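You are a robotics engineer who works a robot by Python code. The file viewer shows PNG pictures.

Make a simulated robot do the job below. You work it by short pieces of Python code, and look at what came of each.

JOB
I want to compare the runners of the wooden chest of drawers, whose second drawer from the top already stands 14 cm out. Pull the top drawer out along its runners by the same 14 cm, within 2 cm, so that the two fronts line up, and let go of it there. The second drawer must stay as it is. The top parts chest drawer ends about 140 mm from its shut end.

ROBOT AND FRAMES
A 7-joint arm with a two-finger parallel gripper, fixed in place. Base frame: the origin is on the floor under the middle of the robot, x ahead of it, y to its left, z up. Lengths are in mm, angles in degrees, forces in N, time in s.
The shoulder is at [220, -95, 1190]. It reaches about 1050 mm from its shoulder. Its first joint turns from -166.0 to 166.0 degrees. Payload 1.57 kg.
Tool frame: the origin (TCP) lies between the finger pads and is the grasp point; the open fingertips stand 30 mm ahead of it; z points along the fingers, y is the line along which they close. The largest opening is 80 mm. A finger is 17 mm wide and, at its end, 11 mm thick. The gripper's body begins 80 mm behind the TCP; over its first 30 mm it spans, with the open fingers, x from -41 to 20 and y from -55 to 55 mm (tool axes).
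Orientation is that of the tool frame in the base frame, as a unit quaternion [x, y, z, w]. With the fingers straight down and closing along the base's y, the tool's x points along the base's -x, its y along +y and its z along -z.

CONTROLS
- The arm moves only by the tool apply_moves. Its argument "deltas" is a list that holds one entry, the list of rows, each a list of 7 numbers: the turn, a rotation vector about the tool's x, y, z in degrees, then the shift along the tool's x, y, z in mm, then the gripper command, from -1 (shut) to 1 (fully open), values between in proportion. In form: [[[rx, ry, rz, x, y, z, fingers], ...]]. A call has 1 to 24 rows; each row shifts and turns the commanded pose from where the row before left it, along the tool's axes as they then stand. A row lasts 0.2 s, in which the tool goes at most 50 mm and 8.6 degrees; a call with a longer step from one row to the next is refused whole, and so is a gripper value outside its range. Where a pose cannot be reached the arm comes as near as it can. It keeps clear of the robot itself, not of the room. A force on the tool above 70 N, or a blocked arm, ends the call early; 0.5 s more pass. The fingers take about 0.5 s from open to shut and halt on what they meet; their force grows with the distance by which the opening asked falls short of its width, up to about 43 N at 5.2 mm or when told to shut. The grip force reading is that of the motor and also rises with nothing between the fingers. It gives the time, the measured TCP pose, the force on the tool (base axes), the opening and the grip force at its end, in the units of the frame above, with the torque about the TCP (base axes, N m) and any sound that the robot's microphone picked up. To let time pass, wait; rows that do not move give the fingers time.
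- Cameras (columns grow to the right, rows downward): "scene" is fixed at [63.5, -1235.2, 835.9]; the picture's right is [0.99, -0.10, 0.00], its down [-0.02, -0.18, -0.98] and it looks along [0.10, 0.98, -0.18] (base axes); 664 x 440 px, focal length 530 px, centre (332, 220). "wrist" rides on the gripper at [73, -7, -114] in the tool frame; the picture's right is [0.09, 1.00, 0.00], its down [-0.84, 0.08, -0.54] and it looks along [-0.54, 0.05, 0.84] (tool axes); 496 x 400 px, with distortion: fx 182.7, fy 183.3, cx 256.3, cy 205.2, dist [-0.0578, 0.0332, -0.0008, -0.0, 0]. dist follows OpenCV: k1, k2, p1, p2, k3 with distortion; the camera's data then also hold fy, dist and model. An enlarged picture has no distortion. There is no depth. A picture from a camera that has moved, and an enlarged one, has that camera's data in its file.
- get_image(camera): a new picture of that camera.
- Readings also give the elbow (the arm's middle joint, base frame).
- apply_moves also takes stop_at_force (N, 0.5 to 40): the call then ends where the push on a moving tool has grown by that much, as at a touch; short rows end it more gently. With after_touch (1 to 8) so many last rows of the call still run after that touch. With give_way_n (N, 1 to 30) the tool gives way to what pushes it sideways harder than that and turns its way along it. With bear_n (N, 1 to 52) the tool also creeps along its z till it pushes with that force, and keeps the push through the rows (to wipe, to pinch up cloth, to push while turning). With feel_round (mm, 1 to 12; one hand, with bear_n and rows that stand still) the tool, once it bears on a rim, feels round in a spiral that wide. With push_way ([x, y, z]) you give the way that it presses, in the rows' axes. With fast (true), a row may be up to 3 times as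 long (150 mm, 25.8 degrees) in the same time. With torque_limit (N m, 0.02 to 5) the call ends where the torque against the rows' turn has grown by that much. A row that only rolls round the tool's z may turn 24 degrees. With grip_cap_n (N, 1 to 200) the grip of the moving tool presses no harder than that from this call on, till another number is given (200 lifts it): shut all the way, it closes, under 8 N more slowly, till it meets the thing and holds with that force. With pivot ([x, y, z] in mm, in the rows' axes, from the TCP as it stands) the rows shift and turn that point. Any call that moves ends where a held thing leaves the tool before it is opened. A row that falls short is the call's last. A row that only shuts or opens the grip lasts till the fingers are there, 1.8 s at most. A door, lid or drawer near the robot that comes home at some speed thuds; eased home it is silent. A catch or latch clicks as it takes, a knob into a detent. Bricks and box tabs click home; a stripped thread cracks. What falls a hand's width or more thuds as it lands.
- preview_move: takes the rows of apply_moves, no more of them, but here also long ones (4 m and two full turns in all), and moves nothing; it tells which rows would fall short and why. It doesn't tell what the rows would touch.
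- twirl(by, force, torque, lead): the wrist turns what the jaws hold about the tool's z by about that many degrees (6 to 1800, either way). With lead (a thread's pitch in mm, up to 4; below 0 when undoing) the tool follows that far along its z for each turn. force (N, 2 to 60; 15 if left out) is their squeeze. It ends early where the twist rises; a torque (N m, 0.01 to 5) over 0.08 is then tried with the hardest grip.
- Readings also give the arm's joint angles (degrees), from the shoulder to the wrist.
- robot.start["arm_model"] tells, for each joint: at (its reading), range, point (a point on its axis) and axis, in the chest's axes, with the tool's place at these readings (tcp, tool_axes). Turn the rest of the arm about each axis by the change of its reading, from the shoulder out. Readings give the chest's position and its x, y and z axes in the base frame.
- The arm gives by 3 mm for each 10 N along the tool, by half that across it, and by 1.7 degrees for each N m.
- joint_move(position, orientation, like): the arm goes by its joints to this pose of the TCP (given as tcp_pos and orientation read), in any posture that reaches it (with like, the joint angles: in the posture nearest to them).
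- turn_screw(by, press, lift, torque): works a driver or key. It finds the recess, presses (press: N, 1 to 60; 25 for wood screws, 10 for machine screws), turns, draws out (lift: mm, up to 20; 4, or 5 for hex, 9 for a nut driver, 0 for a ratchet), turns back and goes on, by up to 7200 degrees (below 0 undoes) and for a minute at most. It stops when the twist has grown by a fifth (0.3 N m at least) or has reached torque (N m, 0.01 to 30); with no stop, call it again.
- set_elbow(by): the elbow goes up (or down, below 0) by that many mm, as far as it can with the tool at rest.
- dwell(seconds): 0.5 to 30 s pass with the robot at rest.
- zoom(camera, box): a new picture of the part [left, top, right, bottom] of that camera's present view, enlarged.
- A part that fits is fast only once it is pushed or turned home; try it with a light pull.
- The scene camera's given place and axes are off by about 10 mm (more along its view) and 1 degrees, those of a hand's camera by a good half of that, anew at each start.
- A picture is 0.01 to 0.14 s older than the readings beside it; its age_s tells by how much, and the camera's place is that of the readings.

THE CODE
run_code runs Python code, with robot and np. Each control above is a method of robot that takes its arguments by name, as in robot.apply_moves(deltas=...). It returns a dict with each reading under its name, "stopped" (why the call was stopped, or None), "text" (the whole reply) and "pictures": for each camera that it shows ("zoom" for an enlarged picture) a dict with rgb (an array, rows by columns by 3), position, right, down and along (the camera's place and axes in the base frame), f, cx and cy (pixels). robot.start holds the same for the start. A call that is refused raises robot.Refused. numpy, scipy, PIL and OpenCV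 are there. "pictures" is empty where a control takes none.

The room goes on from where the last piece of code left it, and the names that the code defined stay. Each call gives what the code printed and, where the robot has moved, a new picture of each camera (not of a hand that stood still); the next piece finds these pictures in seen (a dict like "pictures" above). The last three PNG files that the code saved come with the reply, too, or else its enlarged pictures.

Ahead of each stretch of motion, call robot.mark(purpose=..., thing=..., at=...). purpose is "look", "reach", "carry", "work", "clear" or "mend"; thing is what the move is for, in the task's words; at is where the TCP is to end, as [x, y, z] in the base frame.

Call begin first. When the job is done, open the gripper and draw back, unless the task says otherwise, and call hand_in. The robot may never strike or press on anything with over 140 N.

Request:
begin()

```text
The code runs in /workdir/runs/start0.
clock: 0.0
tcp_pos: [-85.6, -555.7, 833.2]
orientation: [0.0, 1.0, 0.0, 0.0]
force: [-0.8, 0.6, 0.3]
wrist_torque: [-0.01, 0.0, -0.02]
opening: 80.1
finger_force: 0.0
joint angles: [123.8, 54.8, 0.2, 104.7, -6.5, 23.7, -129.2]
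elbow: [8.2, -410.6, 1407.0]
chest position: [221.6, -1.7, 1190.3]
chest axes: [[1.0, -0.0004, -0.0003], [0.0004, 1.0, 0.0017], [0.0003, -0.0017, 1.0]]
at 0 s; pictures: scene, wrist
```

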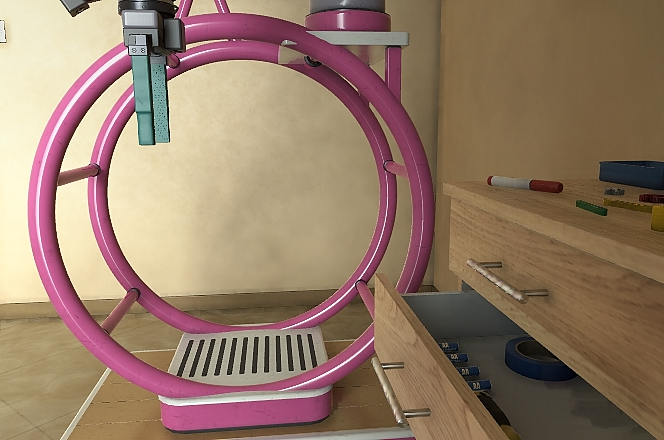

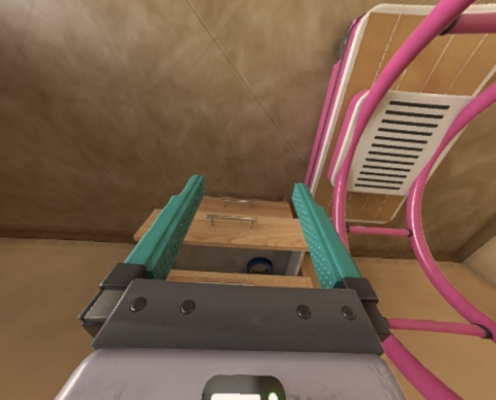

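```python
from PIL import Image
import json
s=robot.start
for k,v in s.items():
    if k!='pictures': print(k, v)
for c,p in s['pictures'].items():
    print(c,{k:v for k,v in p.items() if k!='rgb'})
Image.fromarray(s['pictures']['scene']['rgb']).resize((1328,880),Image.LANCZOS).save('a.png')
z=robot.zoom(camera='scene',box=[440,230,580,330]); zs1=z['pictures']['zoom']
print({k:v for k,v in zs1.items() if k!='rgb'}, zs1['rgb'].shape)
Image.fromarray(zs1['rgb']).save('b.png')
z=robot.zoom(camera='wrist',box=[130,160,330,320]); zw1=z['pictures']['zoom']
print({k:v for k,v in zw1.items() if k!='rgb'}, zw1['rgb'].shape)
Image.fromarray(zw1['rgb']).save('c.png')
```

```text
stopped None
text clock: 0.0
tcp_pos: [-85.6, -555.7, 833.2]
orientation: [0.0, 1.0, 0.0, 0.0]
force: [-0.8, 0.6, 0.3]
wrist_torque: [-0.01, 0.0, -0.02]
opening: 80.1
finger_force: 0.0
joint angles: [123.8, 54.8, 0.2, 104.7, -6.5, 23.7, -129.2]
elbow: [8.2, -410.6, 1407.0]
chest position: [221.6, -1.7, 1190.3]
chest axes: [[1.0, -0.0004, -0.0003], [0.0004, 1.0, 0.0017], [0.0003, -0.0017, 1.0]]
clock 0.0
tcp_pos [-85.6, -555.7, 833.2]
orientation [0.0, 1.0, 0.0, 0.0]
force [-0.8, 0.6, 0.3]
wrist_torque [-0.01, 0.0, -0.02]
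opening 80.1
finger_force 0.0
joint angles [123.8, 54.8, 0.2, 104.7, -6.5, 23.7, -129.2]
elbow [8.2, -410.6, 1407.0]
chest position [221.6, -1.7, 1190.3]
chest axes [[1.0, -0.0004, -0.0003], [0.0004, 1.0, 0.0017], [0.0003, -0.0017, 1.0]]
arm_model {'at': [123.83, 54.8, 0.23, 104.68, -6.46, 23.69, -129.22], 'range': [[-164.0, 164.0], [-84.0, 118.0], [-147.0, 147.0], [2.0, 147.0], [-164.0, 164.0], [-164.0, 164.0], [-172.0, 172.0]], 'point': [[-0.3, -93.2, -149.3], [-0.4, -93.0, 0.7], [-59.7, -181.3, 76.0], [-211.0, -407.1, 218.6], [-255.8, -475.0, 117.4], [-306.0, -552.3, -127.9], [-306.0, -552.5, -197.9]], 'axis': [[0.0003, -0.0017, -1.0], [0.8307, -0.5567, 0.0012], [-0.4551, -0.6778, 0.5775], [0.832, -0.5548, 0.0045], [-0.1916, -0.295, -0.9361], [0.6707, -0.5491, -0.4986], [0.0002, -0.0026, -1.0]], 'slides': [False, False, False, False, False, False, False], 'tcp': [-306.0, -552.9, -352.9], 'tool_axes': [[-1.0, 0.0005, -0.0002], [0.0005, 1.0, -0.0026], [0.0002, -0.0026, -1.0]]}
scene {'position': array([   63.5, -1235.2,   835.9]), 'right': array([ 0.9946, -0.1039,  0.    ]), 'down': array([-0.0188, -0.1801, -0.9835]), 'along': array([ 0.1022,  0.9781, -0.1811]), 'f': 529.8, 'cx': 332.0, 'cy': 220.0, 'age_s': 0.042}
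wrist {'position': array([-159.7, -561.7,  949.8]), 'right': array([-9.220e-02,  9.957e-01,  4.000e-04]), 'down': array([0.8375, 0.0774, 0.5409]), 'along': array([ 0.5386,  0.0502, -0.8411]), 'f': 182.7, 'cx': 256.3, 'cy': 205.2, 'fy': 183.3, 'dist': array([-0.0578,  0.0332, -0.0008, -0.    ,  0.    ]), 'model': 'radial', 'age_s': 0.019}
{'position': array([   63.5, -1235.2,   835.9]), 'right': array([ 0.9946, -0.1039,  0.    ]), 'down': array([-0.0188, -0.1801, -0.9835]), 'along': array([ 0.1022,  0.9781, -0.1811]), 'f': 2331.2, 'cx': -451.2, 'cy': -44.0, 'age_s': 0.042} (440, 664, 3)
{'position': array([-159.7, -561.7,  949.8]), 'right': array([-9.220e-02,  9.957e-01,  4.000e-04]), 'down': array([0.8375, 0.0774, 0.5409]), 'along': array([ 0.5386,  0.0502, -0.8411]), 'f': 440.4, 'cx': 313.2, 'cy': 110.7, 'age_s': 0.019} (394, 496, 3)
at 0 s; pictures: a.png, b.png, c.png
```

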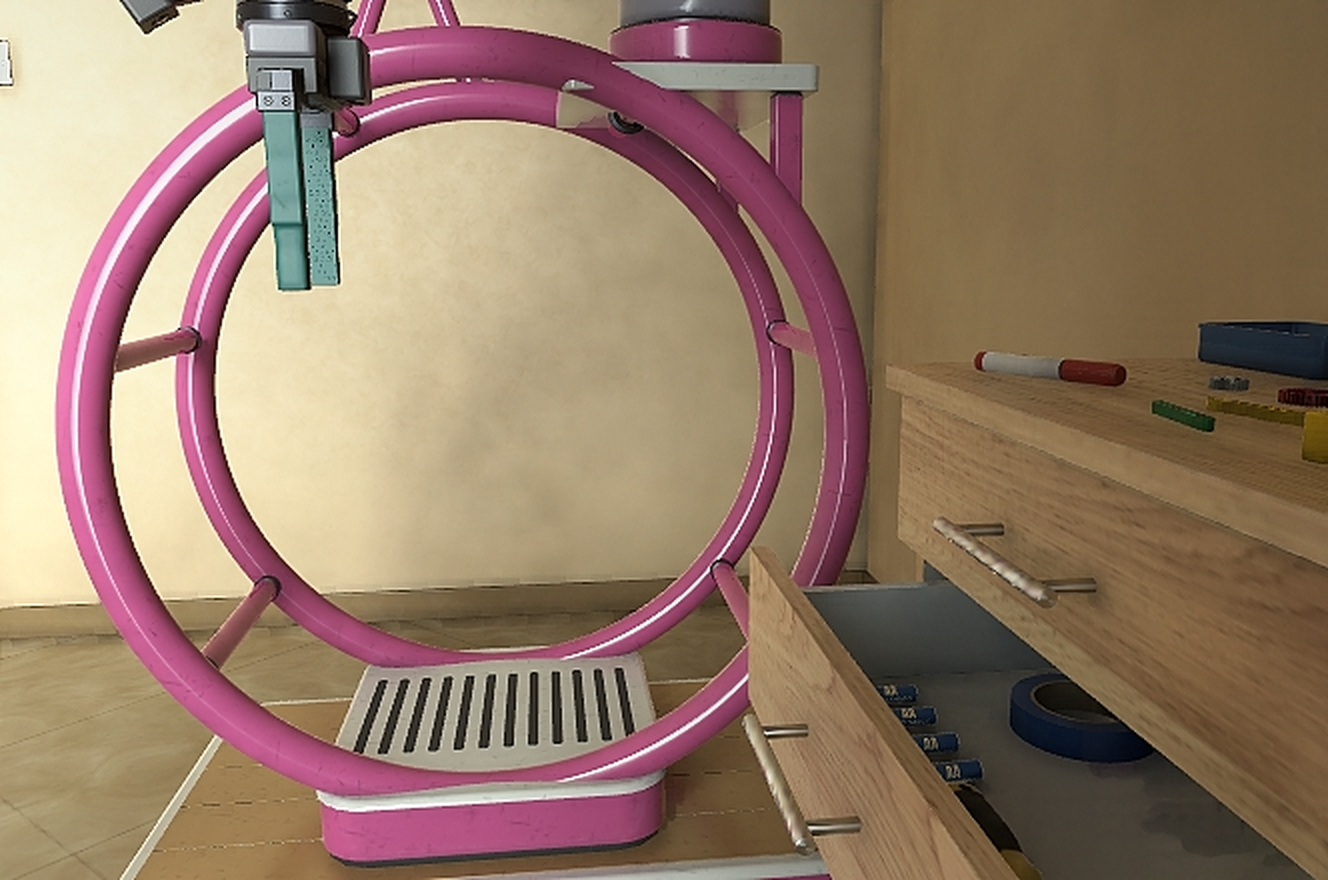

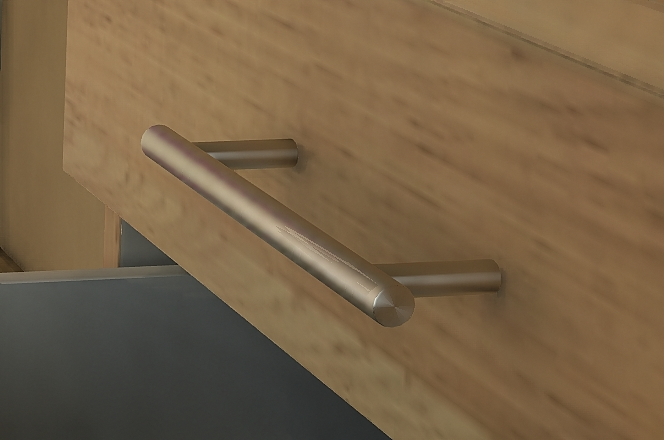

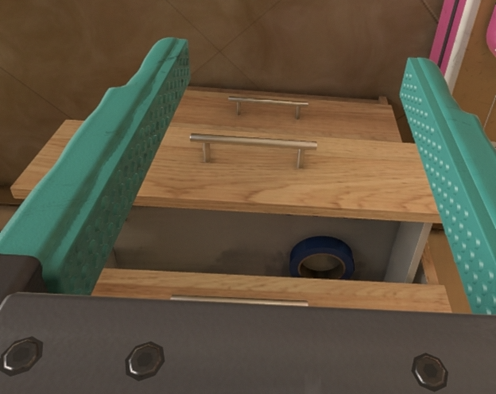

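```python
z=robot.zoom(camera='scene',box=[330,340,470,440]); zs2=z['pictures']['zoom']
Image.fromarray(zs2['rgb']).resize((1328,880),Image.LANCZOS).save('a.png')
z=robot.zoom(camera='wrist',box=[190,190,290,300]); zw2=z['pictures']['zoom']
print({k:v for k,v in zw2.items() if k!='rgb'}, zw2['rgb'].shape)
print({k:v for k,v in zs2.items() if k!='rgb'}, zs2['rgb'].shape)
h,w=zw2['rgb'].shape[:2]
Image.fromarray(zw2['rgb']).resize((w*2,h*2),Image.LANCZOS).save('b.png')
z=robot.zoom(camera='scene',box=[350,150,664,440]); zs3=z['pictures']['zoom']
h,w=zs3['rgb'].shape[:2]
print({k:v for k,v in zs3.items() if k!='rgb'}, zs3['rgb'].shape)
Image.fromarray(zs3['rgb']).resize((w*2,h*2),Image.LANCZOS).save('c.png')
```

```text
{'position': array([-159.7, -561.7,  949.8]), 'right': array([-9.220e-02,  9.957e-01,  4.000e-04]), 'down': array([0.8375, 0.0774, 0.5409]), 'along': array([ 0.5386,  0.0502, -0.8411]), 'f': 645.5, 'cx': 307.0, 'cy': 53.8, 'age_s': 0.019} (394, 496, 3)
{'position': array([   63.5, -1235.2,   835.9]), 'right': array([ 0.9946, -0.1039,  0.    ]), 'down': array([-0.0188, -0.1801, -0.9835]), 'along': array([ 0.1022,  0.9781, -0.1811]), 'f': 2331.2, 'cx': 32.8, 'cy': -528.0, 'age_s': 0.042} (440, 664, 3)
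{'position': array([   63.5, -1235.2,   835.9]), 'right': array([ 0.9946, -0.1039,  0.    ]), 'down': array([-0.0188, -0.1801, -0.9835]), 'along': array([ 0.1022,  0.9781, -0.1811]), 'f': 803.9, 'cx': 160.3, 'cy': 106.2, 'age_s': 0.042} (440, 664, 3)
at 0 s; pictures: a.png, b.png, c.png
```

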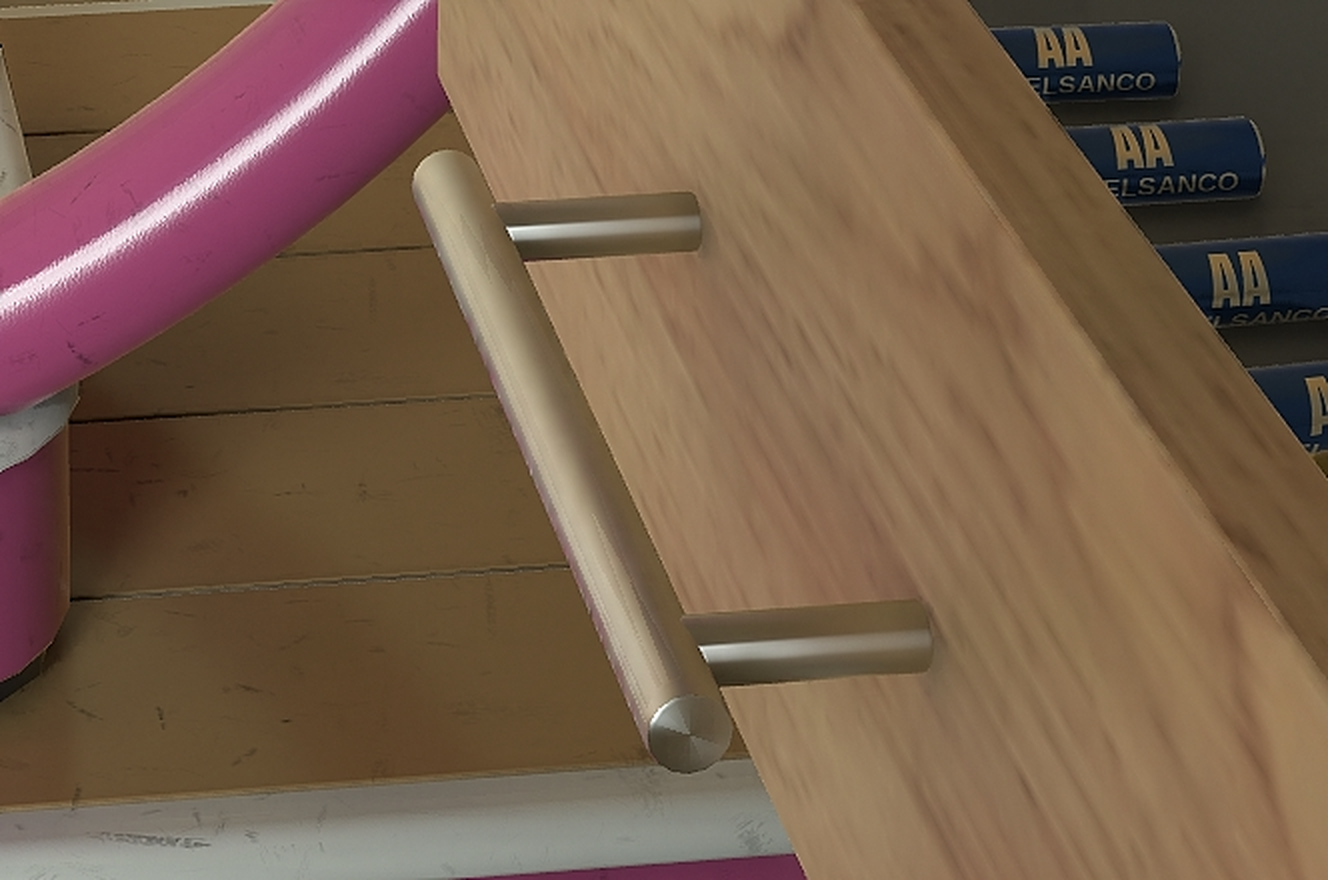

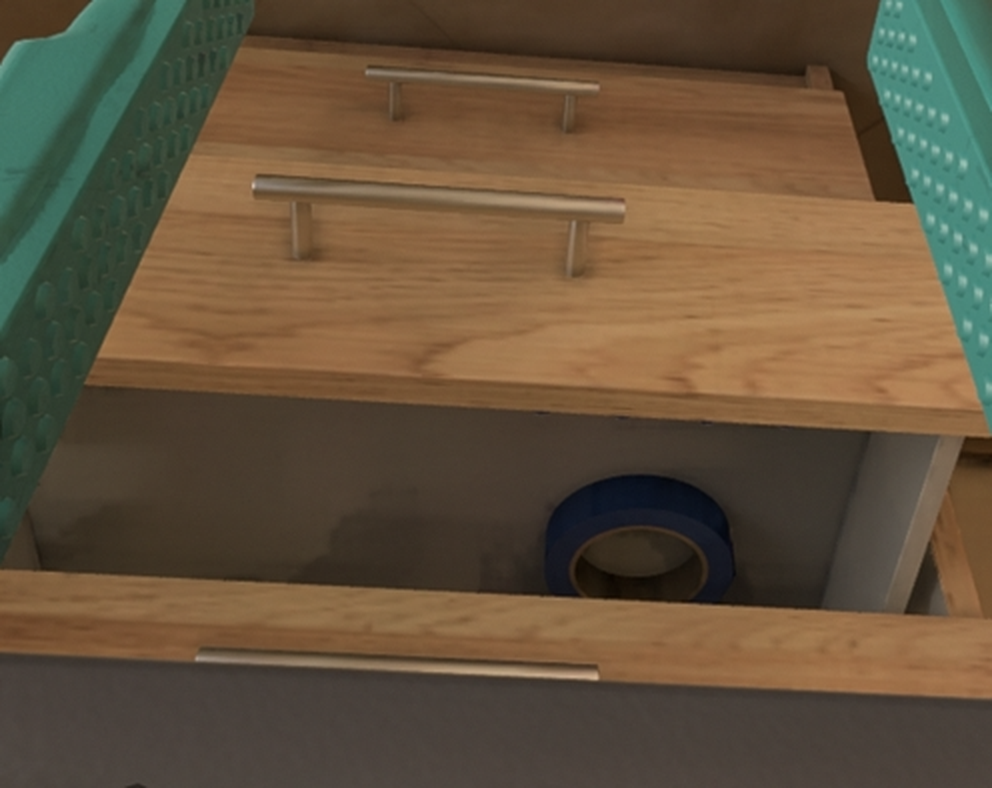

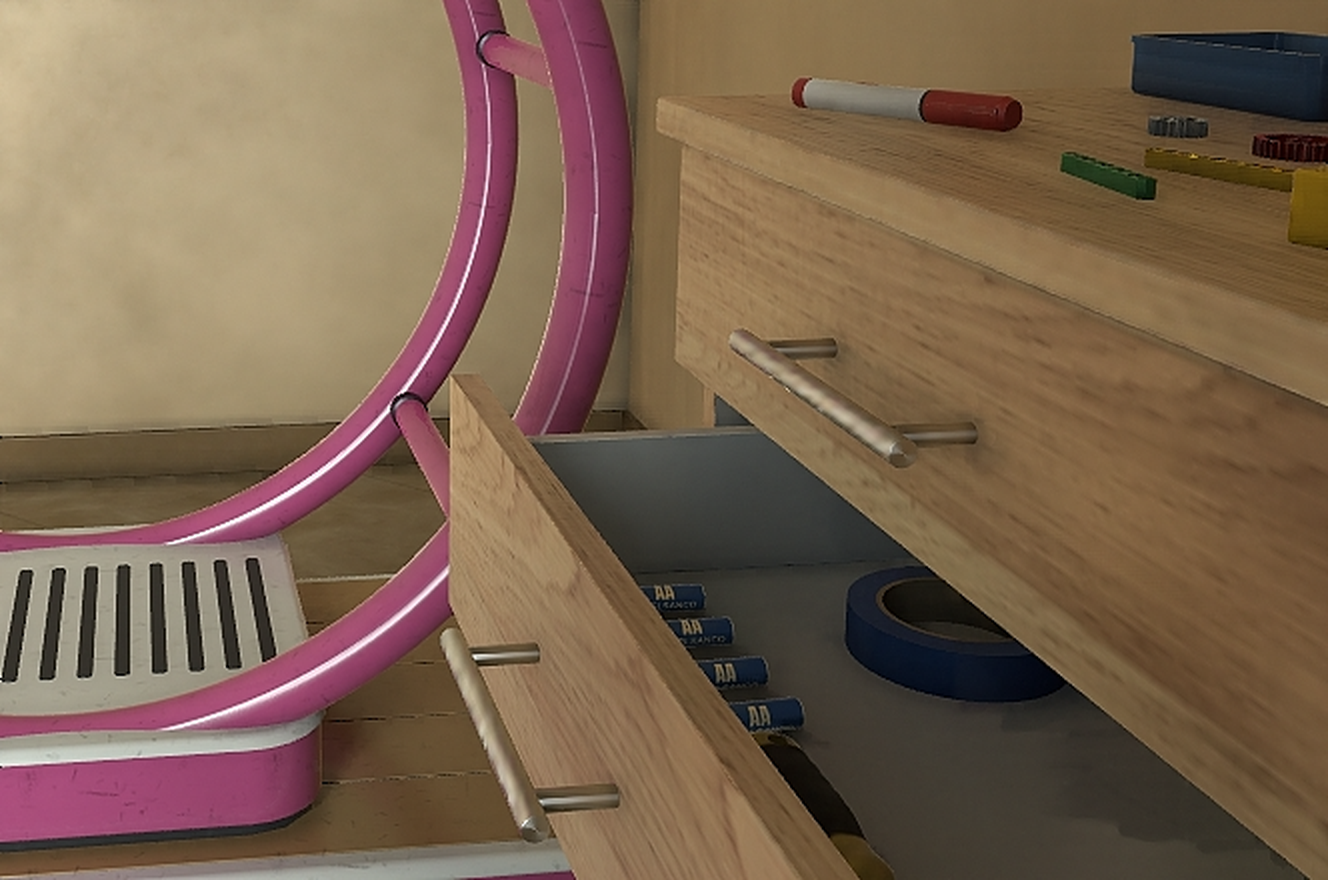

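```python
def ray(p,u,v):
    d=p['right']*(u-p['cx'])/p['f']+p['down']*(v-p['cy'])/p['f']+p['along']
    return np.array(p['position'],float),d/np.linalg.norm(d)
def tri(*rs):
    A=np.zeros((3,3));b=np.zeros(3)
    for o,d in rs:
        M=np.eye(3)-np.outer(d,d);A+=M;b+=M@o
    x=np.linalg.solve(A,b)
    return x,[np.linalg.norm(np.cross(x-o,d)) for o,d in rs]
def proj(p,X):
    d=np.array(X)-p['position'];z=d@p['along']
    return np.array([p['cx']+p['f']*(d@p['right'])/z,p['cy']+p['f']*(d@p['down'])/z])
np.set_printoptions(precision=2,suppress=True)
P={}
P['t_near']=tri(ray(zs1,393,305),ray(zw2,196/2,660/2))
P['t_far']=tri(ray(zs1,157,141),ray(zw2,598/2,677/2))
P['s_near']=tri(ray(zs2,689/2,734/2),ray(zw2,253/2,185/2))
P['s_far']=tri(ray(zs2,445/2,180/2),ray(zw2,625/2,211/2))
P['s_postnear']=tri(ray(zs2,926/2,635/2),ray(zw2,302/2,256/2))
P['s_postfar']=tri(ray(zs2,697/2,221/2),ray(zw2,575/2,274/2))
for k,v in P.items(): print(k,v)
for a,b in [('t_near','t_far'),('s_near','s_far'),('s_postnear','s_postfar'),('s_near','t_near'),('s_far','t_far')]:
    d=P[b][0]-P[a][0];print(a,b,d,np.linalg.norm(d),np.degrees(np.arctan2(d[1],d[0])))
# direction from edges (horizontal lines)
def hdir(p,a,b):
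    n=np.cross(ray(p,*a)[1],ray(p,*b)[1]);d=np.cross(n,[0,0,1]);d/=np.linalg.norm(d)
    return d*np.sign(d[np.argmax(abs(d))])
print(hdir(zw2,(88/2,384/2),(990/2,436/2)))
print(hdir(zw2,(0,570/2),(990/2,617/2)))
print(hdir(zw2,(253/2,185/2),(625/2,211/2)))
print(hdir(zs3,(676/2,360/2),(1320/2,875/2)))
print(hdir(zs3,(452/2,376/2),(830/2,878/2)))
print(hdir(zs2,(445/2,180/2),(689/2,734/2)))
print(hdir(zs1,(393,305),(157,141)))
```

```text
t_near (array([ 334.8 , -688.07,  633.14]), [np.float64(7.266558141814307), np.float64(7.266558141814284)])
t_far (array([ 333.23, -522.86,  632.35]), [np.float64(7.7097086621239725), np.float64(7.709708662124025)])
s_near (array([ 197.6 , -688.74,  490.41]), [np.float64(6.613617261027635), np.float64(6.613617261027643)])
s_far (array([ 196.36, -523.17,  490.45]), [np.float64(6.254313037200643), np.float64(6.254313037200595)])
s_postnear (array([ 235.73, -668.78,  490.63]), [np.float64(6.244768093643467), np.float64(6.244768093643283)])
s_postfar (array([ 234.54, -542.89,  490.72]), [np.float64(6.014781558243016), np.float64(6.014781558242959)])
t_near t_far [ -1.58 165.21  -0.79] 165.22168957849493 90.54625532341363
s_near s_far [ -1.24 165.58   0.05] 165.5822318997789 90.42794745723991
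s_postnear s_postfar [ -1.2  125.89   0.09] 125.89321070909479 90.54414774174676
s_near t_near [137.2    0.68 142.74] 197.98648177625805 0.2821407747415831
s_far t_far [136.87   0.31 141.9 ] 197.1489245242634 0.12990760654253602
[-0.01  1.   -0.  ]
[-0.02  1.   -0.  ]
[-0.  1. -0.]
[-0.02  1.    0.  ]
[-0.03  1.    0.  ]
[-0.01  1.    0.  ]
[-0.01  1.   -0.  ]
at 0 s; pictures: none, as the robot has not moved
```

```python
from scipy.spatial.transform import Rotation as R, Slerp
def pose(r): return np.array(r['tcp_pos'],float),R.from_quat(r['orientation'])
def Rt(pitch,sgn,yaw=0.5):
    p=np.radians(pitch);z=np.array([np.cos(p),0,-np.sin(p)]);y=sgn*np.array([np.sin(p),0,np.cos(p)])
    return R.from_euler('z',yaw,degrees=True)*R.from_matrix(np.c_[np.cross(y,z),y,z])
def rows_from(p0,R0,ps,Rs,gs):
    out=[]
    for p,Rr,g in zip(ps,Rs,gs):
        out.append([*map(float,(R0.inv()*Rr).as_rotvec(degrees=True)),*map(float,R0.inv().apply(p-p0)),float(g)])
        p0,R0=p,Rr
    return out
def ease(n,k=3):
    w=np.minimum(1,np.minimum(np.arange(1,n+1),np.arange(n,0,-1))/(k+1));return np.cumsum(w)/w.sum()
def line(p0,R0,p1,R1,n,g0,g1,k=3):
    t=np.clip(ease(n,k),0,1);S=Slerp([0,1],R.concatenate([R0,R1]))
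    return rows_from(p0,R0,[p0+(p1-p0)*a for a in t],[S(a) for a in t],[g0+(g1-g0)*a for a in t])
p0,R0=pose(s)
H=np.array([334,-605.5,633.])
for pitch in (25,35):
  for sg in (1,-1):
    R1=Rt(pitch,sg);zz=R1.apply([0,0,1])
    pre=H-85*zz
    rows=line(p0,R0,pre,R1,17,1,0)
    rows2=rows+rows_from(pre,R1,[H-10*zz,H-10*zz-[140,0,0],H-100*zz-[140,0,0]],[R1]*3,[0,0,0])
    print(pitch,sg,np.abs(np.linalg.norm(np.array(rows)[:,:3],axis=1)).max())
    print(robot.preview_move(deltas=[rows2])['text'])
```

```text
25 1 7.600606434309379
every row is in reach
25 -1 7.653673508110618
would fall short: row 13, 14, 15, 16, 17, 18, 19, 20 (row 13: the arm would meet the robot's body; short by 27.0 mm and 8.0 degrees; another posture of the arm reaches the last pose)
35 1 7.27916392679503
every row is in reach
35 -1 7.336685552518809
would fall short: row 14, 15, 16, 17, 18, 19, 20 (row 14: the arm would meet the robot's body; short by 16.0 mm and 4.0 degrees; another posture of the arm reaches the last pose)
at 0 s; pictures: scene, wrist
```

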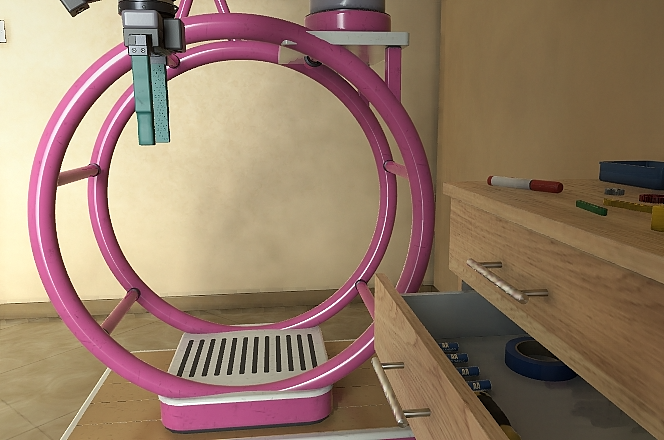

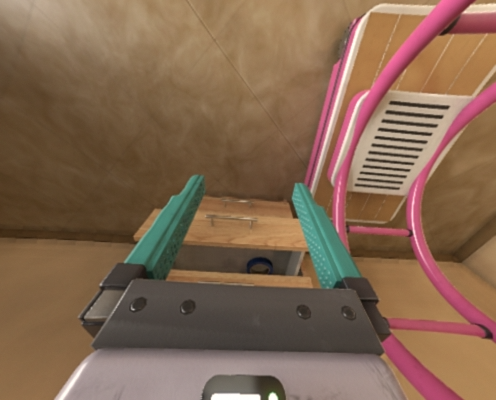

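```python
R1=Rt(25,1);zz=R1.apply([0,0,1]);pre=H-85*zz
robot.mark(purpose='reach',thing='top drawer handle',at=[float(v) for v in H-10*zz])
r1=robot.apply_moves(deltas=[line(p0,R0,pre,R1,17,1,0)])
print(r1['text'],pre)
w1=r1['pictures']['wrist'];print({k:v for k,v in w1.items() if k!='rgb'})
z=robot.zoom(camera='wrist',box=[156,60,356,260]); zw3=z['pictures']['zoom']
print({k:v for k,v in zw3.items() if k!='rgb'}, zw3['rgb'].shape)
h,w=zw3['rgb'].shape[:2]
Image.fromarray(zw3['rgb']).resize((w*2,h*2),Image.LANCZOS).save('b.png')
for k in P: print(k,proj(zw3,P[k][0])*2)
```

```text
clock: 4.5
tcp_pos: [257.7, -606.5, 671.2]
orientation: [0.594, 0.6, 0.381, 0.377]
force: [0.5, 0.8, -0.2]
wrist_torque: [-0.02, 0.01, 0.0]
opening: 40.9
finger_force: 0.0
joint angles: [119.2, 92.5, 14.6, 79.3, 31.7, 67.4, -91.4]
elbow: [18.0, -478.1, 1133.2]
joints allow a turn about the tool's z of: [310.0, -130.0]
chest position: [221.7, -1.8, 1190.2]
chest axes: [[1.0, 0.0, -0.0004], [0.0, 1.0, 0.0019], [0.0004, -0.0019, 1.0]] [ 256.97 -606.17  668.92]
Traceback (most recent call last):
  File "code5", line 6, in <module>
    w1=r1['pictures']['wrist'];print({k:v for k,v in w1.items() if k!='rgb'})
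       ~~~~~~~~~~~~~~^^^^^^^^^
KeyError: 'wrist'
at 4 s; pictures: scene, wrist
```

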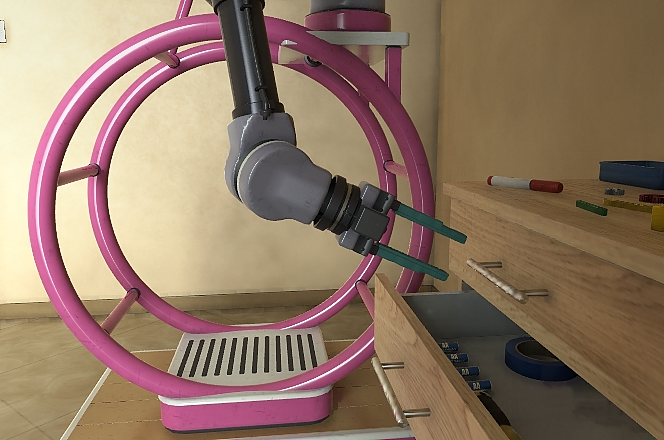

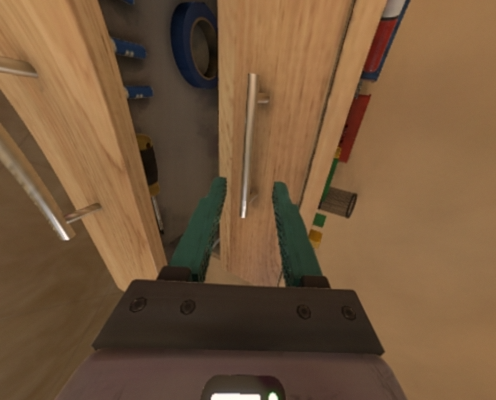

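```python
w1=seen['wrist'];print({k:v for k,v in w1.items() if k!='rgb'})
z=robot.zoom(camera='wrist',box=[166,55,346,235]); zw3=z['pictures']['zoom']
print({k:v for k,v in zw3.items() if k!='rgb'}, zw3['rgb'].shape)
h,w=zw3['rgb'].shape[:2]
Image.fromarray(zw3['rgb']).resize((w*2,h*2),Image.LANCZOS).save('a.png')
for k in P: print(k,proj(zw3,P[k][0])*2)
z=robot.zoom(camera='wrist',box=[0,45,200,255]); zw4=z['pictures']['zoom']
print({k:v for k,v in zw4.items() if k!='rgb'}, zw4['rgb'].shape)
Image.fromarray(zw4['rgb']).resize((w*2,h*2),Image.LANCZOS).save('b.png')
z=robot.zoom(camera='scene',box=[390,200,560,313]); zs4=z['pictures']['zoom']
Image.fromarray(zs4['rgb']).resize((1328,880),Image.LANCZOS).save('c.png')
print(z['text'])
pc,Rc=pose(r1)
for sy in (1,-1):
  for yy in (20.45,31.45):
    for sx in (-8.5,8.5):
      X=pc+Rc.apply([sx,sy*yy,30]);print(sx,sy*yy,proj(zs4,X)*2,proj(zw3,X)*2)
```

```text
{'position': array([ 148.3, -534.8,  713.3]), 'right': array([0.42, 0.1 , 0.9 ]), 'down': array([-0.45, -0.84,  0.3 ]), 'along': array([ 0.79, -0.53, -0.31]), 'f': 182.7, 'cx': 256.3, 'cy': 205.2, 'fy': 183.3, 'dist': array([-0.06,  0.03, -0.  , -0.  ,  0.  ]), 'model': 'radial', 'age_s': 0.037}
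{'position': array([ 148.3, -534.8,  713.3]), 'right': array([0.42, 0.1 , 0.9 ]), 'down': array([-0.45, -0.84,  0.3 ]), 'along': array([ 0.79, -0.53, -0.31]), 'f': 393.0, 'cx': 248.6, 'cy': 329.2, 'age_s': 0.037} (394, 496, 3)
t_near [473.29 725.01]
t_far [529.61  99.02]
s_near [-304.94  825.4 ]
s_far [-886.24 -101.39]
s_postnear [-162.48  683.43]
s_postfar [-412.42  112.45]
{'position': array([ 148.3, -534.8,  713.3]), 'right': array([0.42, 0.1 , 0.9 ]), 'down': array([-0.45, -0.84,  0.3 ]), 'along': array([ 0.79, -0.53, -0.31]), 'f': 335.8, 'cx': 532.0, 'cy': 300.2, 'age_s': 0.037} (394, 496, 3)
3.89 times; it has an f, cx and cy of its own
-8.5 20.45 [579.42 407.69] [596.75 617.45]
8.5 20.45 [542.3  382.81] [610.21 544.72]
-8.5 31.45 [610.58 346.19] [647.47 621.59]
8.5 31.45 [572.62 322.77] [663.8  549.35]
-8.5 -20.45 [464.6 634.3] [405.34 601.8 ]
8.5 -20.45 [430.54 604.07] [407.81 527.26]
-8.5 -31.45 [434.  694.7] [353.09 597.53]
8.5 -31.45 [400.75 663.04] [352.51 522.49]
at 4 s; pictures: a.png, b.png, c.png
```

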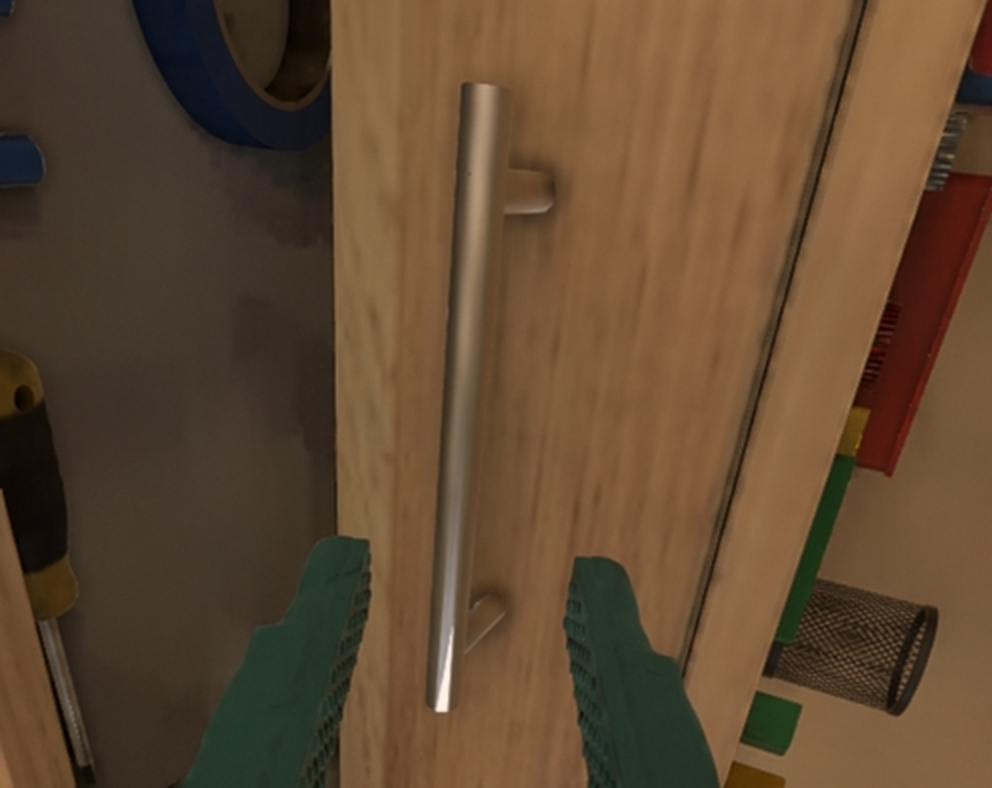

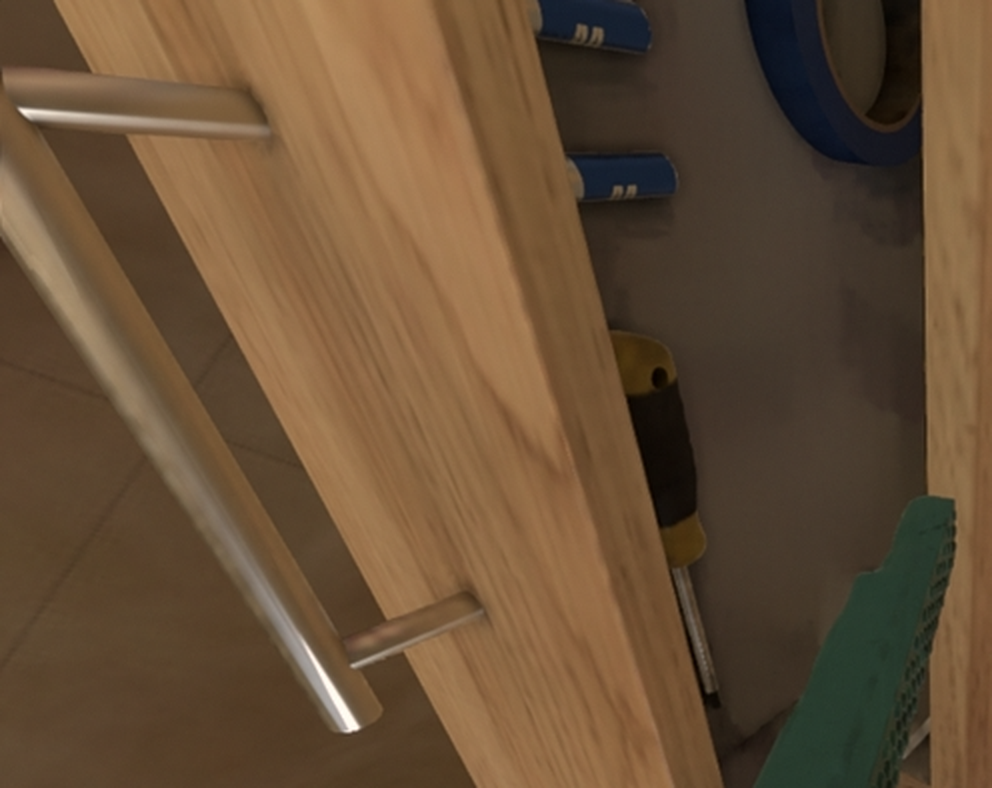

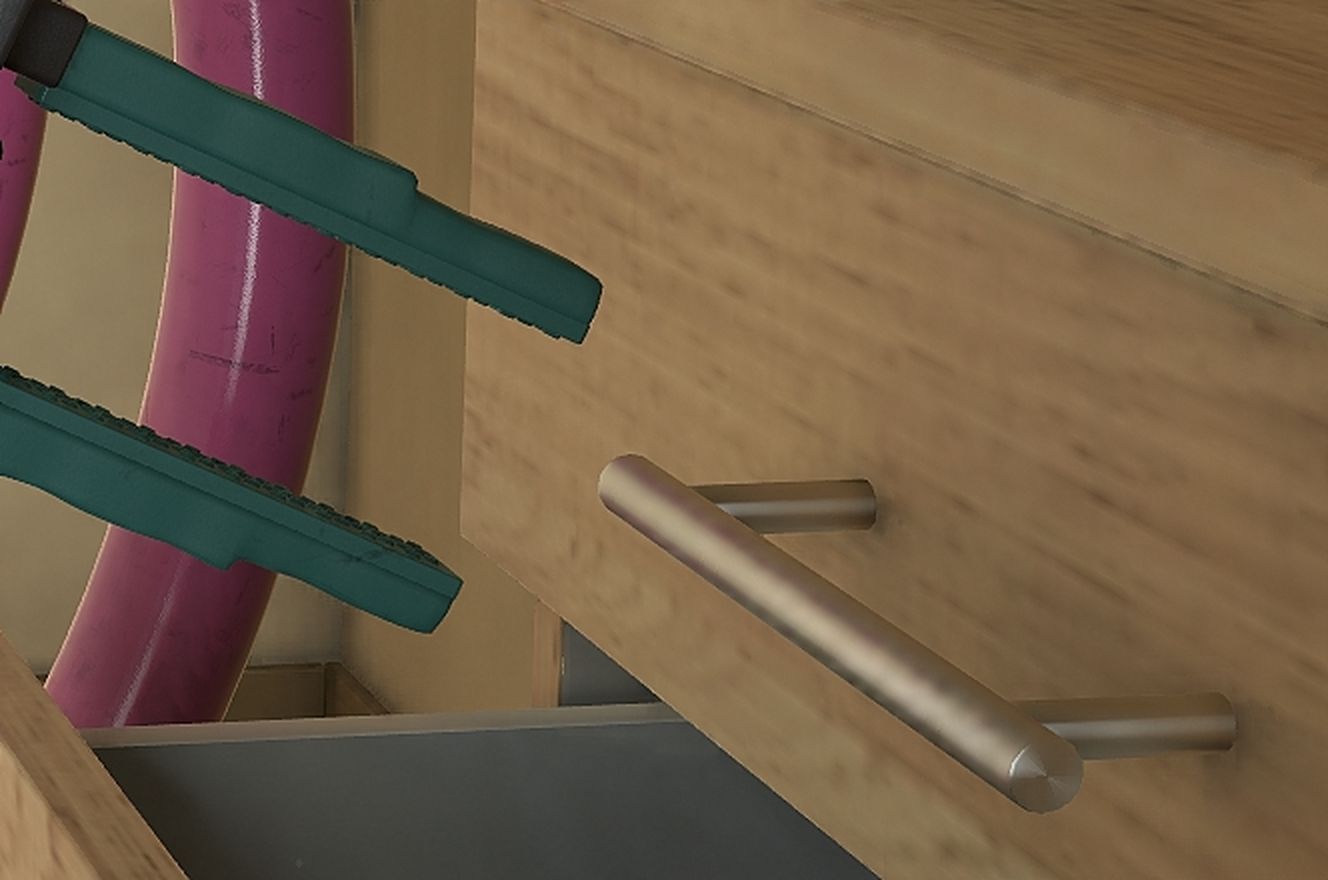

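```python
from scipy.optimize import least_squares
def adj(p,dt,dr,Rtool=None):
    q=dict(p)
    if Rtool is not None: dt=Rtool.apply(dt);dr=Rtool.apply(dr)
    Q=R.from_rotvec(dr,degrees=True)
    q['position']=p['position']+dt
    for k in('right','down','along'): q[k]=Q.apply(p[k])
    return q
def model(x):
    c=x[12:15];yaw,L,so,ps,out,dz=x[15:21]
    Q=R.from_euler('z',yaw,degrees=True)
    M={}
    for n,o in(('t',np.zeros(3)),('s',np.array([-out,0,-dz]))):
        M[n+'n']=c+Q.apply(o+[0,-L/2,0]);M[n+'f']=c+Q.apply(o+[0,L/2,0])
        M[n+'pn']=c+Q.apply(o+[so,-ps/2,0]);M[n+'pf']=c+Q.apply(o+[so,ps/2,0])
    return M
obs=[(zs1,None,'tn',393,305,1.5),(zs1,None,'tf',157,141,1.5),(zs1,None,'tpn',495,275,2),(zs1,None,'tpf',293,152.5,2),
(zs2,None,'sn',344.5,367,1.5),(zs2,None,'sf',222.5,90,1.5),(zs2,None,'spn',462,317.5,2),(zs2,None,'spf',348,110.5,2),
(zw2,R0,'tn',98,330,2),(zw2,R0,'tf',299,338.5,2),(zw2,R0,'sn',126.5,92.5,1),(zw2,R0,'sf',312.5,105.5,1),(zw2,R0,'spn',151,127,1.5),(zw2,R0,'spf',287.5,136,1.5),
(zw3,Rc,'tn',221,352,1.5),(zw3,Rc,'tf',243,44,1.5),(zw3,Rc,'tpn',246,304,2),(zw3,Rc,'tpf',268,96,2),
(zw4,Rc,'sn',176,358,2),(zw4,Rc,'spn',236,303,2),(zw4,Rc,'spf',126,57,2.5),
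(zw3,Rc,pc+Rc.apply([7,20.45,30]),575/2,557/2,2),(zw3,Rc,pc+Rc.apply([7,-20.45,30]),368/2,540/2,2),
(zs4,None,pc+Rc.apply([-7,20.45,30]),582/2,343/2,3),(zs4,None,pc+Rc.apply([-7,-20.45,30]),463/2,581/2,3),
(s['pictures']['scene'],None,p0+R0.apply([0,-51,30]),294/2,290/2,1),(s['pictures']['scene'],None,p0+R0.apply([0,40,30]),326/2,285/2,1),
(zw1,R0,p0+R0.apply([7,-40,30]),187,39,2),(zw1,R0,p0+R0.apply([7,40,30]),408,57,2)]
def res(x):
    M=model(x);r=[]
    for p,Rr,k,u,v,sg in obs:
        q=adj(p,x[0:3],x[3:6]) if Rr is None else adj(p,x[6:9],x[9:12],Rr)
        r+=list((proj(q,M[k] if isinstance(k,str) else k)-[u,v])/sg)
    return np.r_[r,x[0:3]/8,x[3:6]/0.7,x[6:9]/4,x[9:12]/0.5]
x0=np.r_[np.zeros(12),H,0.5,165,38,126,140,142]
sol=least_squares(res,x0);x=sol.x
print(x[:12]);print(x[12:]);print(np.sqrt(np.diag(np.linalg.inv(sol.jac.T@sol.jac)))[12:]);print(sol.fun)
print('bar in tool',Rc.inv().apply(x[12:15]-pc))
```

```text
[-9.15 -3.65 -7.95  0.02  0.4  -0.66  3.12  6.22 -1.26 -0.1  -0.46  0.24]
[ 339.16 -602.69  626.22   -0.15  167.14   38.12  128.24  139.56  145.03]
[0.8  0.56 0.57 0.27 0.82 0.37 0.86 0.58 0.71]
[-0.01  0.56  0.25  0.09 -0.64  0.63 -0.14 -0.09 -0.41 -0.2   0.23  0.42
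  0.06  0.24  0.08 -0.24 -0.24  0.06 -1.    1.08  1.02  0.   -1.16  0.14
 -0.06 -0.33 -0.24 -0.07  0.24  0.33 -0.08 -1.28  1.24 -0.16  1.33 -0.45
  0.34  1.21  0.34 -0.15  0.06  0.55  0.43 -0.92  2.43 -0.7   0.12 -0.66
  1.32 -2.66 -0.06  0.52 -0.4   0.09 -0.82  0.92 -2.78  0.61 -1.14 -0.46
 -0.99  0.03  0.57 -0.95  0.78  1.55 -0.32 -0.19 -0.91  0.47]
bar in tool [ 2.97 -6.03 92.89]
at 4 s; pictures: none, as the robot has not moved
```

```python
H=x[12:15].copy();xcal=x.copy()
R2=Rt(25,1,yaw=0);zz=R2.apply([0,0,1]);G=H-9*zz
robot.mark(purpose='reach',thing='top drawer handle',at=[float(v) for v in G])
r2=robot.apply_moves(deltas=[line(pc,Rc,G,R2,6,0,-0.2,k=2)])
print(r2['text'],G)
z=robot.zoom(camera='scene',box=[420,220,590,333]); zs5=z['pictures']['zoom']
Image.fromarray(zs5['rgb']).resize((1328,880),Image.LANCZOS).save('c.png')
z=robot.zoom(camera='wrist',box=[136,60,376,300]); zw5=z['pictures']['zoom']
Image.fromarray(zw5['rgb']).resize((w*2,h*2),Image.LANCZOS).save('a.png')
p2,Rr2=pose(r2);print(Rr2.inv().apply(H-p2))
```

```text
clock: 6.3
tcp_pos: [330.3, -602.1, 629.0]
orientation: [0.597, 0.594, 0.382, 0.38]
force: [-0.2, 0.3, 0.2]
wrist_torque: [0.01, 0.04, 0.01]
opening: 31.1
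finger_force: 0.0
joint angles: [114.8, 98.4, 18.1, 77.0, 37.6, 61.1, -91.3]
elbow: [53.6, -486.6, 1091.1]
joints allow a turn about the tool's z of: [290.0, -130.0]
chest position: [221.7, -1.9, 1190.2]
chest axes: [[1.0, 0.0, -0.0005], [0.0, 1.0, 0.0019], [0.0005, -0.0019, 1.0]] [ 331.   -602.69  630.03]
[-0.59  1.19  9.21]
at 6 s; pictures: scene, wrist, c.png, a.png
```

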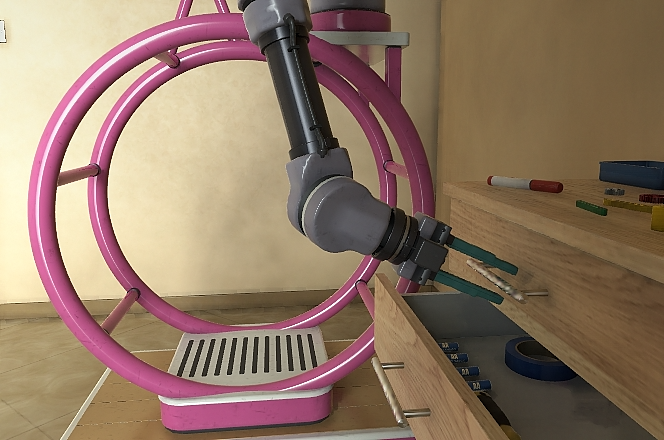

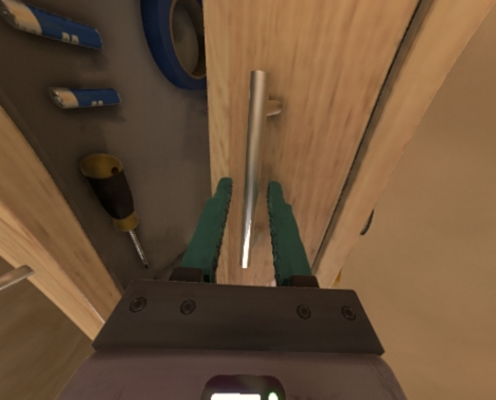

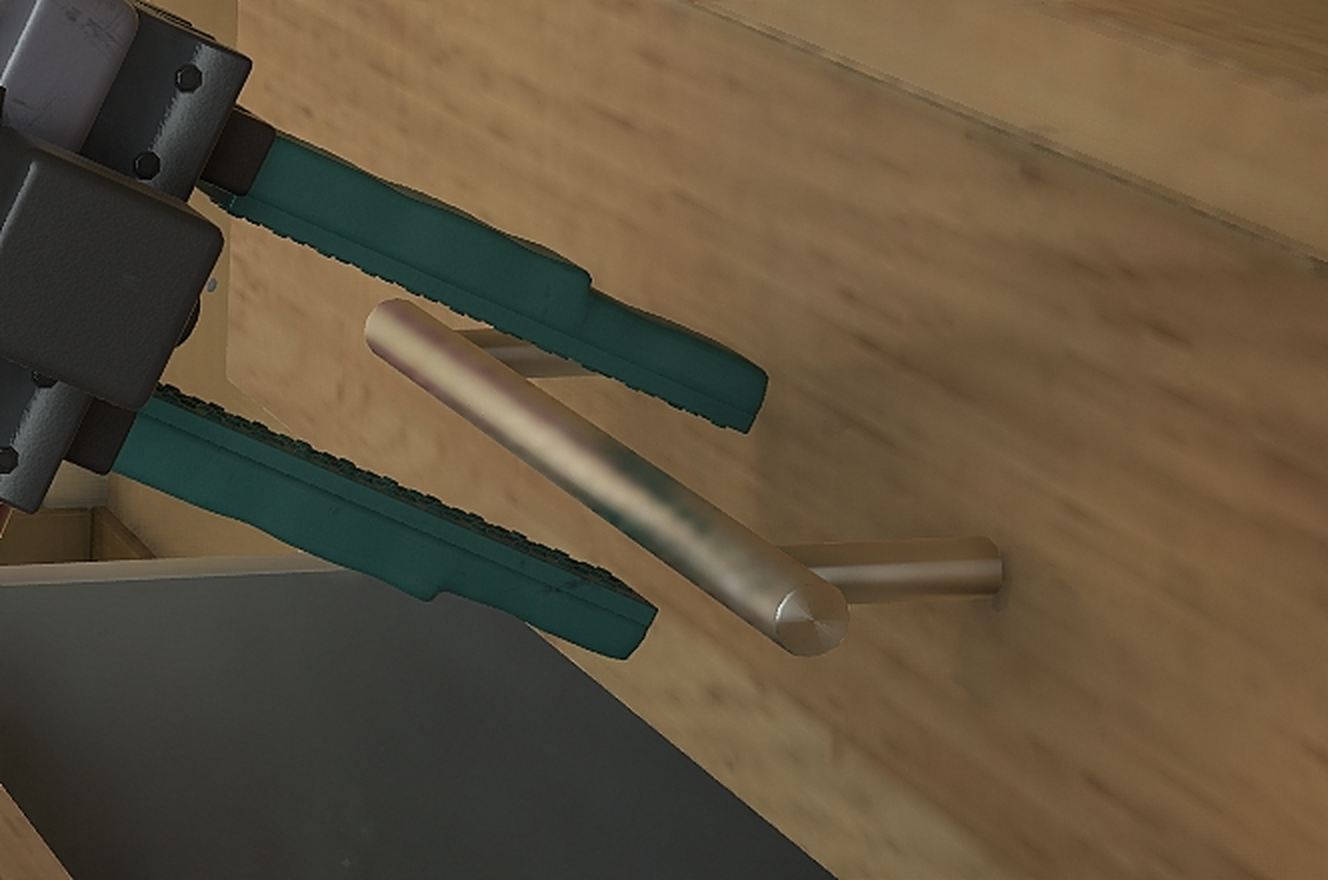

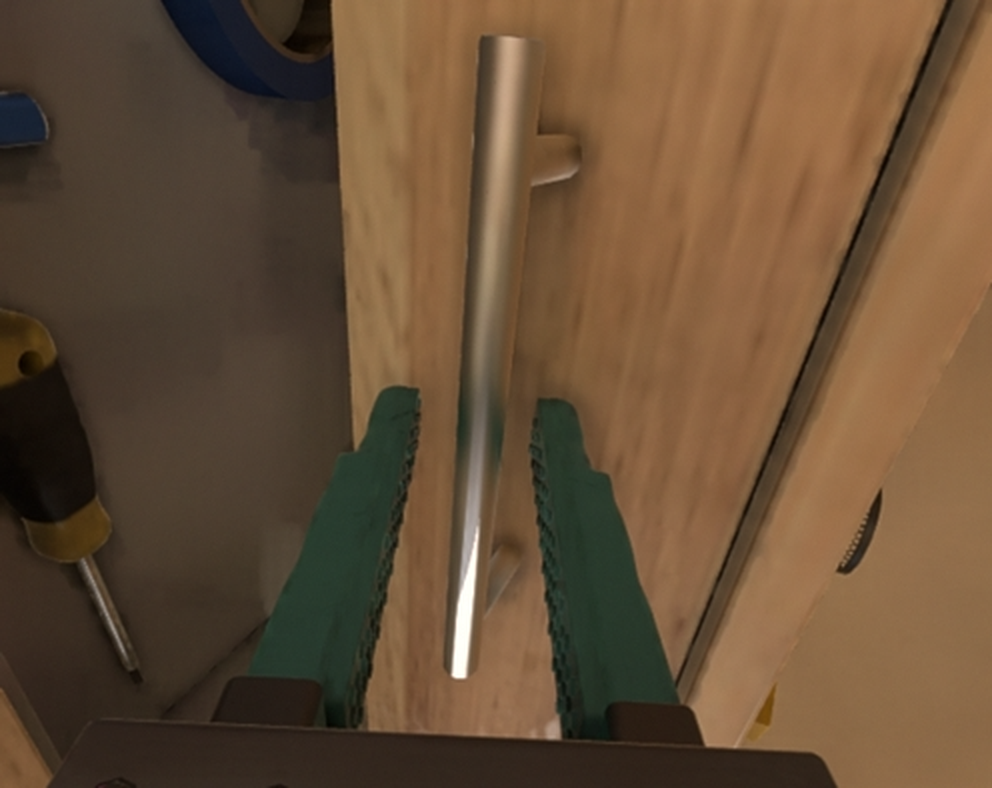

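```python
robot.mark(purpose='reach',thing='top drawer handle',at=[float(v) for v in G])
r3=robot.apply_moves(deltas=[[[0,0,0,0,0.8,0,-1],[0,0,0,0,0,0,-1]]])
print(r3['text'])
```

```text
clock: 7.1
tcp_pos: [330.1, -602.0, 630.5]
orientation: [0.597, 0.594, 0.382, 0.38]
force: [-0.2, -0.9, 1.9]
wrist_torque: [0.06, -0.02, 0.17]
opening: 11.9
finger_force: 43.0
joint angles: [114.8, 98.3, 18.1, 77.1, 37.6, 61.1, -91.3]
elbow: [53.6, -486.6, 1091.1]
joints allow a turn about the tool's z of: [290.0, -130.0]
chest position: [221.7, -1.9, 1190.2]
chest axes: [[1.0, 0.0, -0.0004], [0.0, 1.0, 0.0019], [0.0004, -0.0019, 1.0]]
at 7 s; pictures: scene, wrist
```

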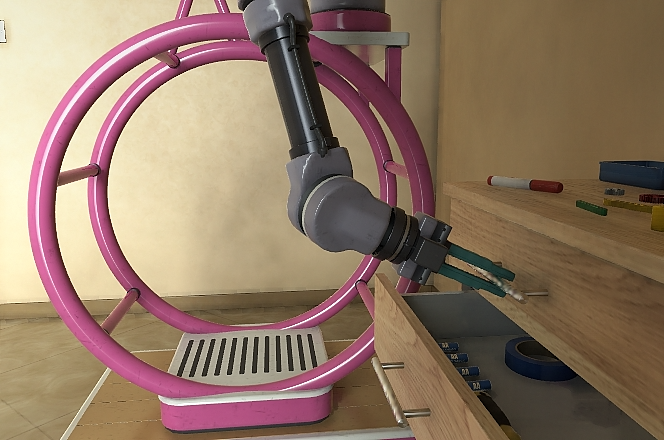

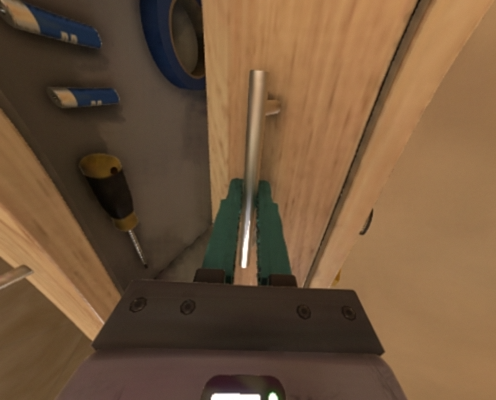

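```python
p3,R3=pose(r3);E=p3+[-140,0,0]
robot.mark(purpose='work',thing='top drawer',at=[float(v) for v in E])
r4=robot.apply_moves(deltas=[line(p3,R3,E,R3,14,-1,-1,k=3)],give_way_n=12)
print(r4['text'],r4['stopped'])
z=robot.zoom(camera='scene',box=[310,200,530,440]); zs6=z['pictures']['zoom']
Image.fromarray(zs6['rgb']).resize((1328,880),Image.LANCZOS).save('c.png')
z=robot.zoom(camera='wrist',box=[136,60,376,300]); zw6=z['pictures']['zoom']
Image.fromarray(zw6['rgb']).resize((w*2,h*2),Image.LANCZOS).save('a.png')
M=model(xcal);q=adj(zs6,xcal[0:3],xcal[3:6])
for k in M: print(k,proj(q,M[k]+([-140,0,0] if k[0]=='t' else [0,0,0]))*2)
```

```text
clock: 10.3
tcp_pos: [194.4, -601.9, 630.8]
orientation: [0.594, 0.595, 0.383, 0.382]
force: [9.0, -2.4, 0.7]
wrist_torque: [-0.13, -0.15, 0.09]
opening: 11.9
finger_force: 43.1
joint angles: [122.5, 98.8, 11.7, 68.2, 24.8, 76.5, -92.5]
elbow: [0.5, -457.0, 1083.0]
joints allow a turn about the tool's z of: [310.0, -120.0]
chest position: [221.8, -1.9, 1190.2]
chest axes: [[1.0, 0.0, -0.0005], [0.0, 1.0, 0.0019], [0.0005, -0.0019, 1.0]] None
tn [607.74 385.41]
tf [501.76 240.87]
tpn [710.29 359.37]
tpf [610.01 250.65]
sn [600.66 819.04]
sf [499.78 588.96]
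spn [699.2  778.43]
spf [604.22 605.12]
at 10 s; pictures: scene, wrist, c.png, a.png
```

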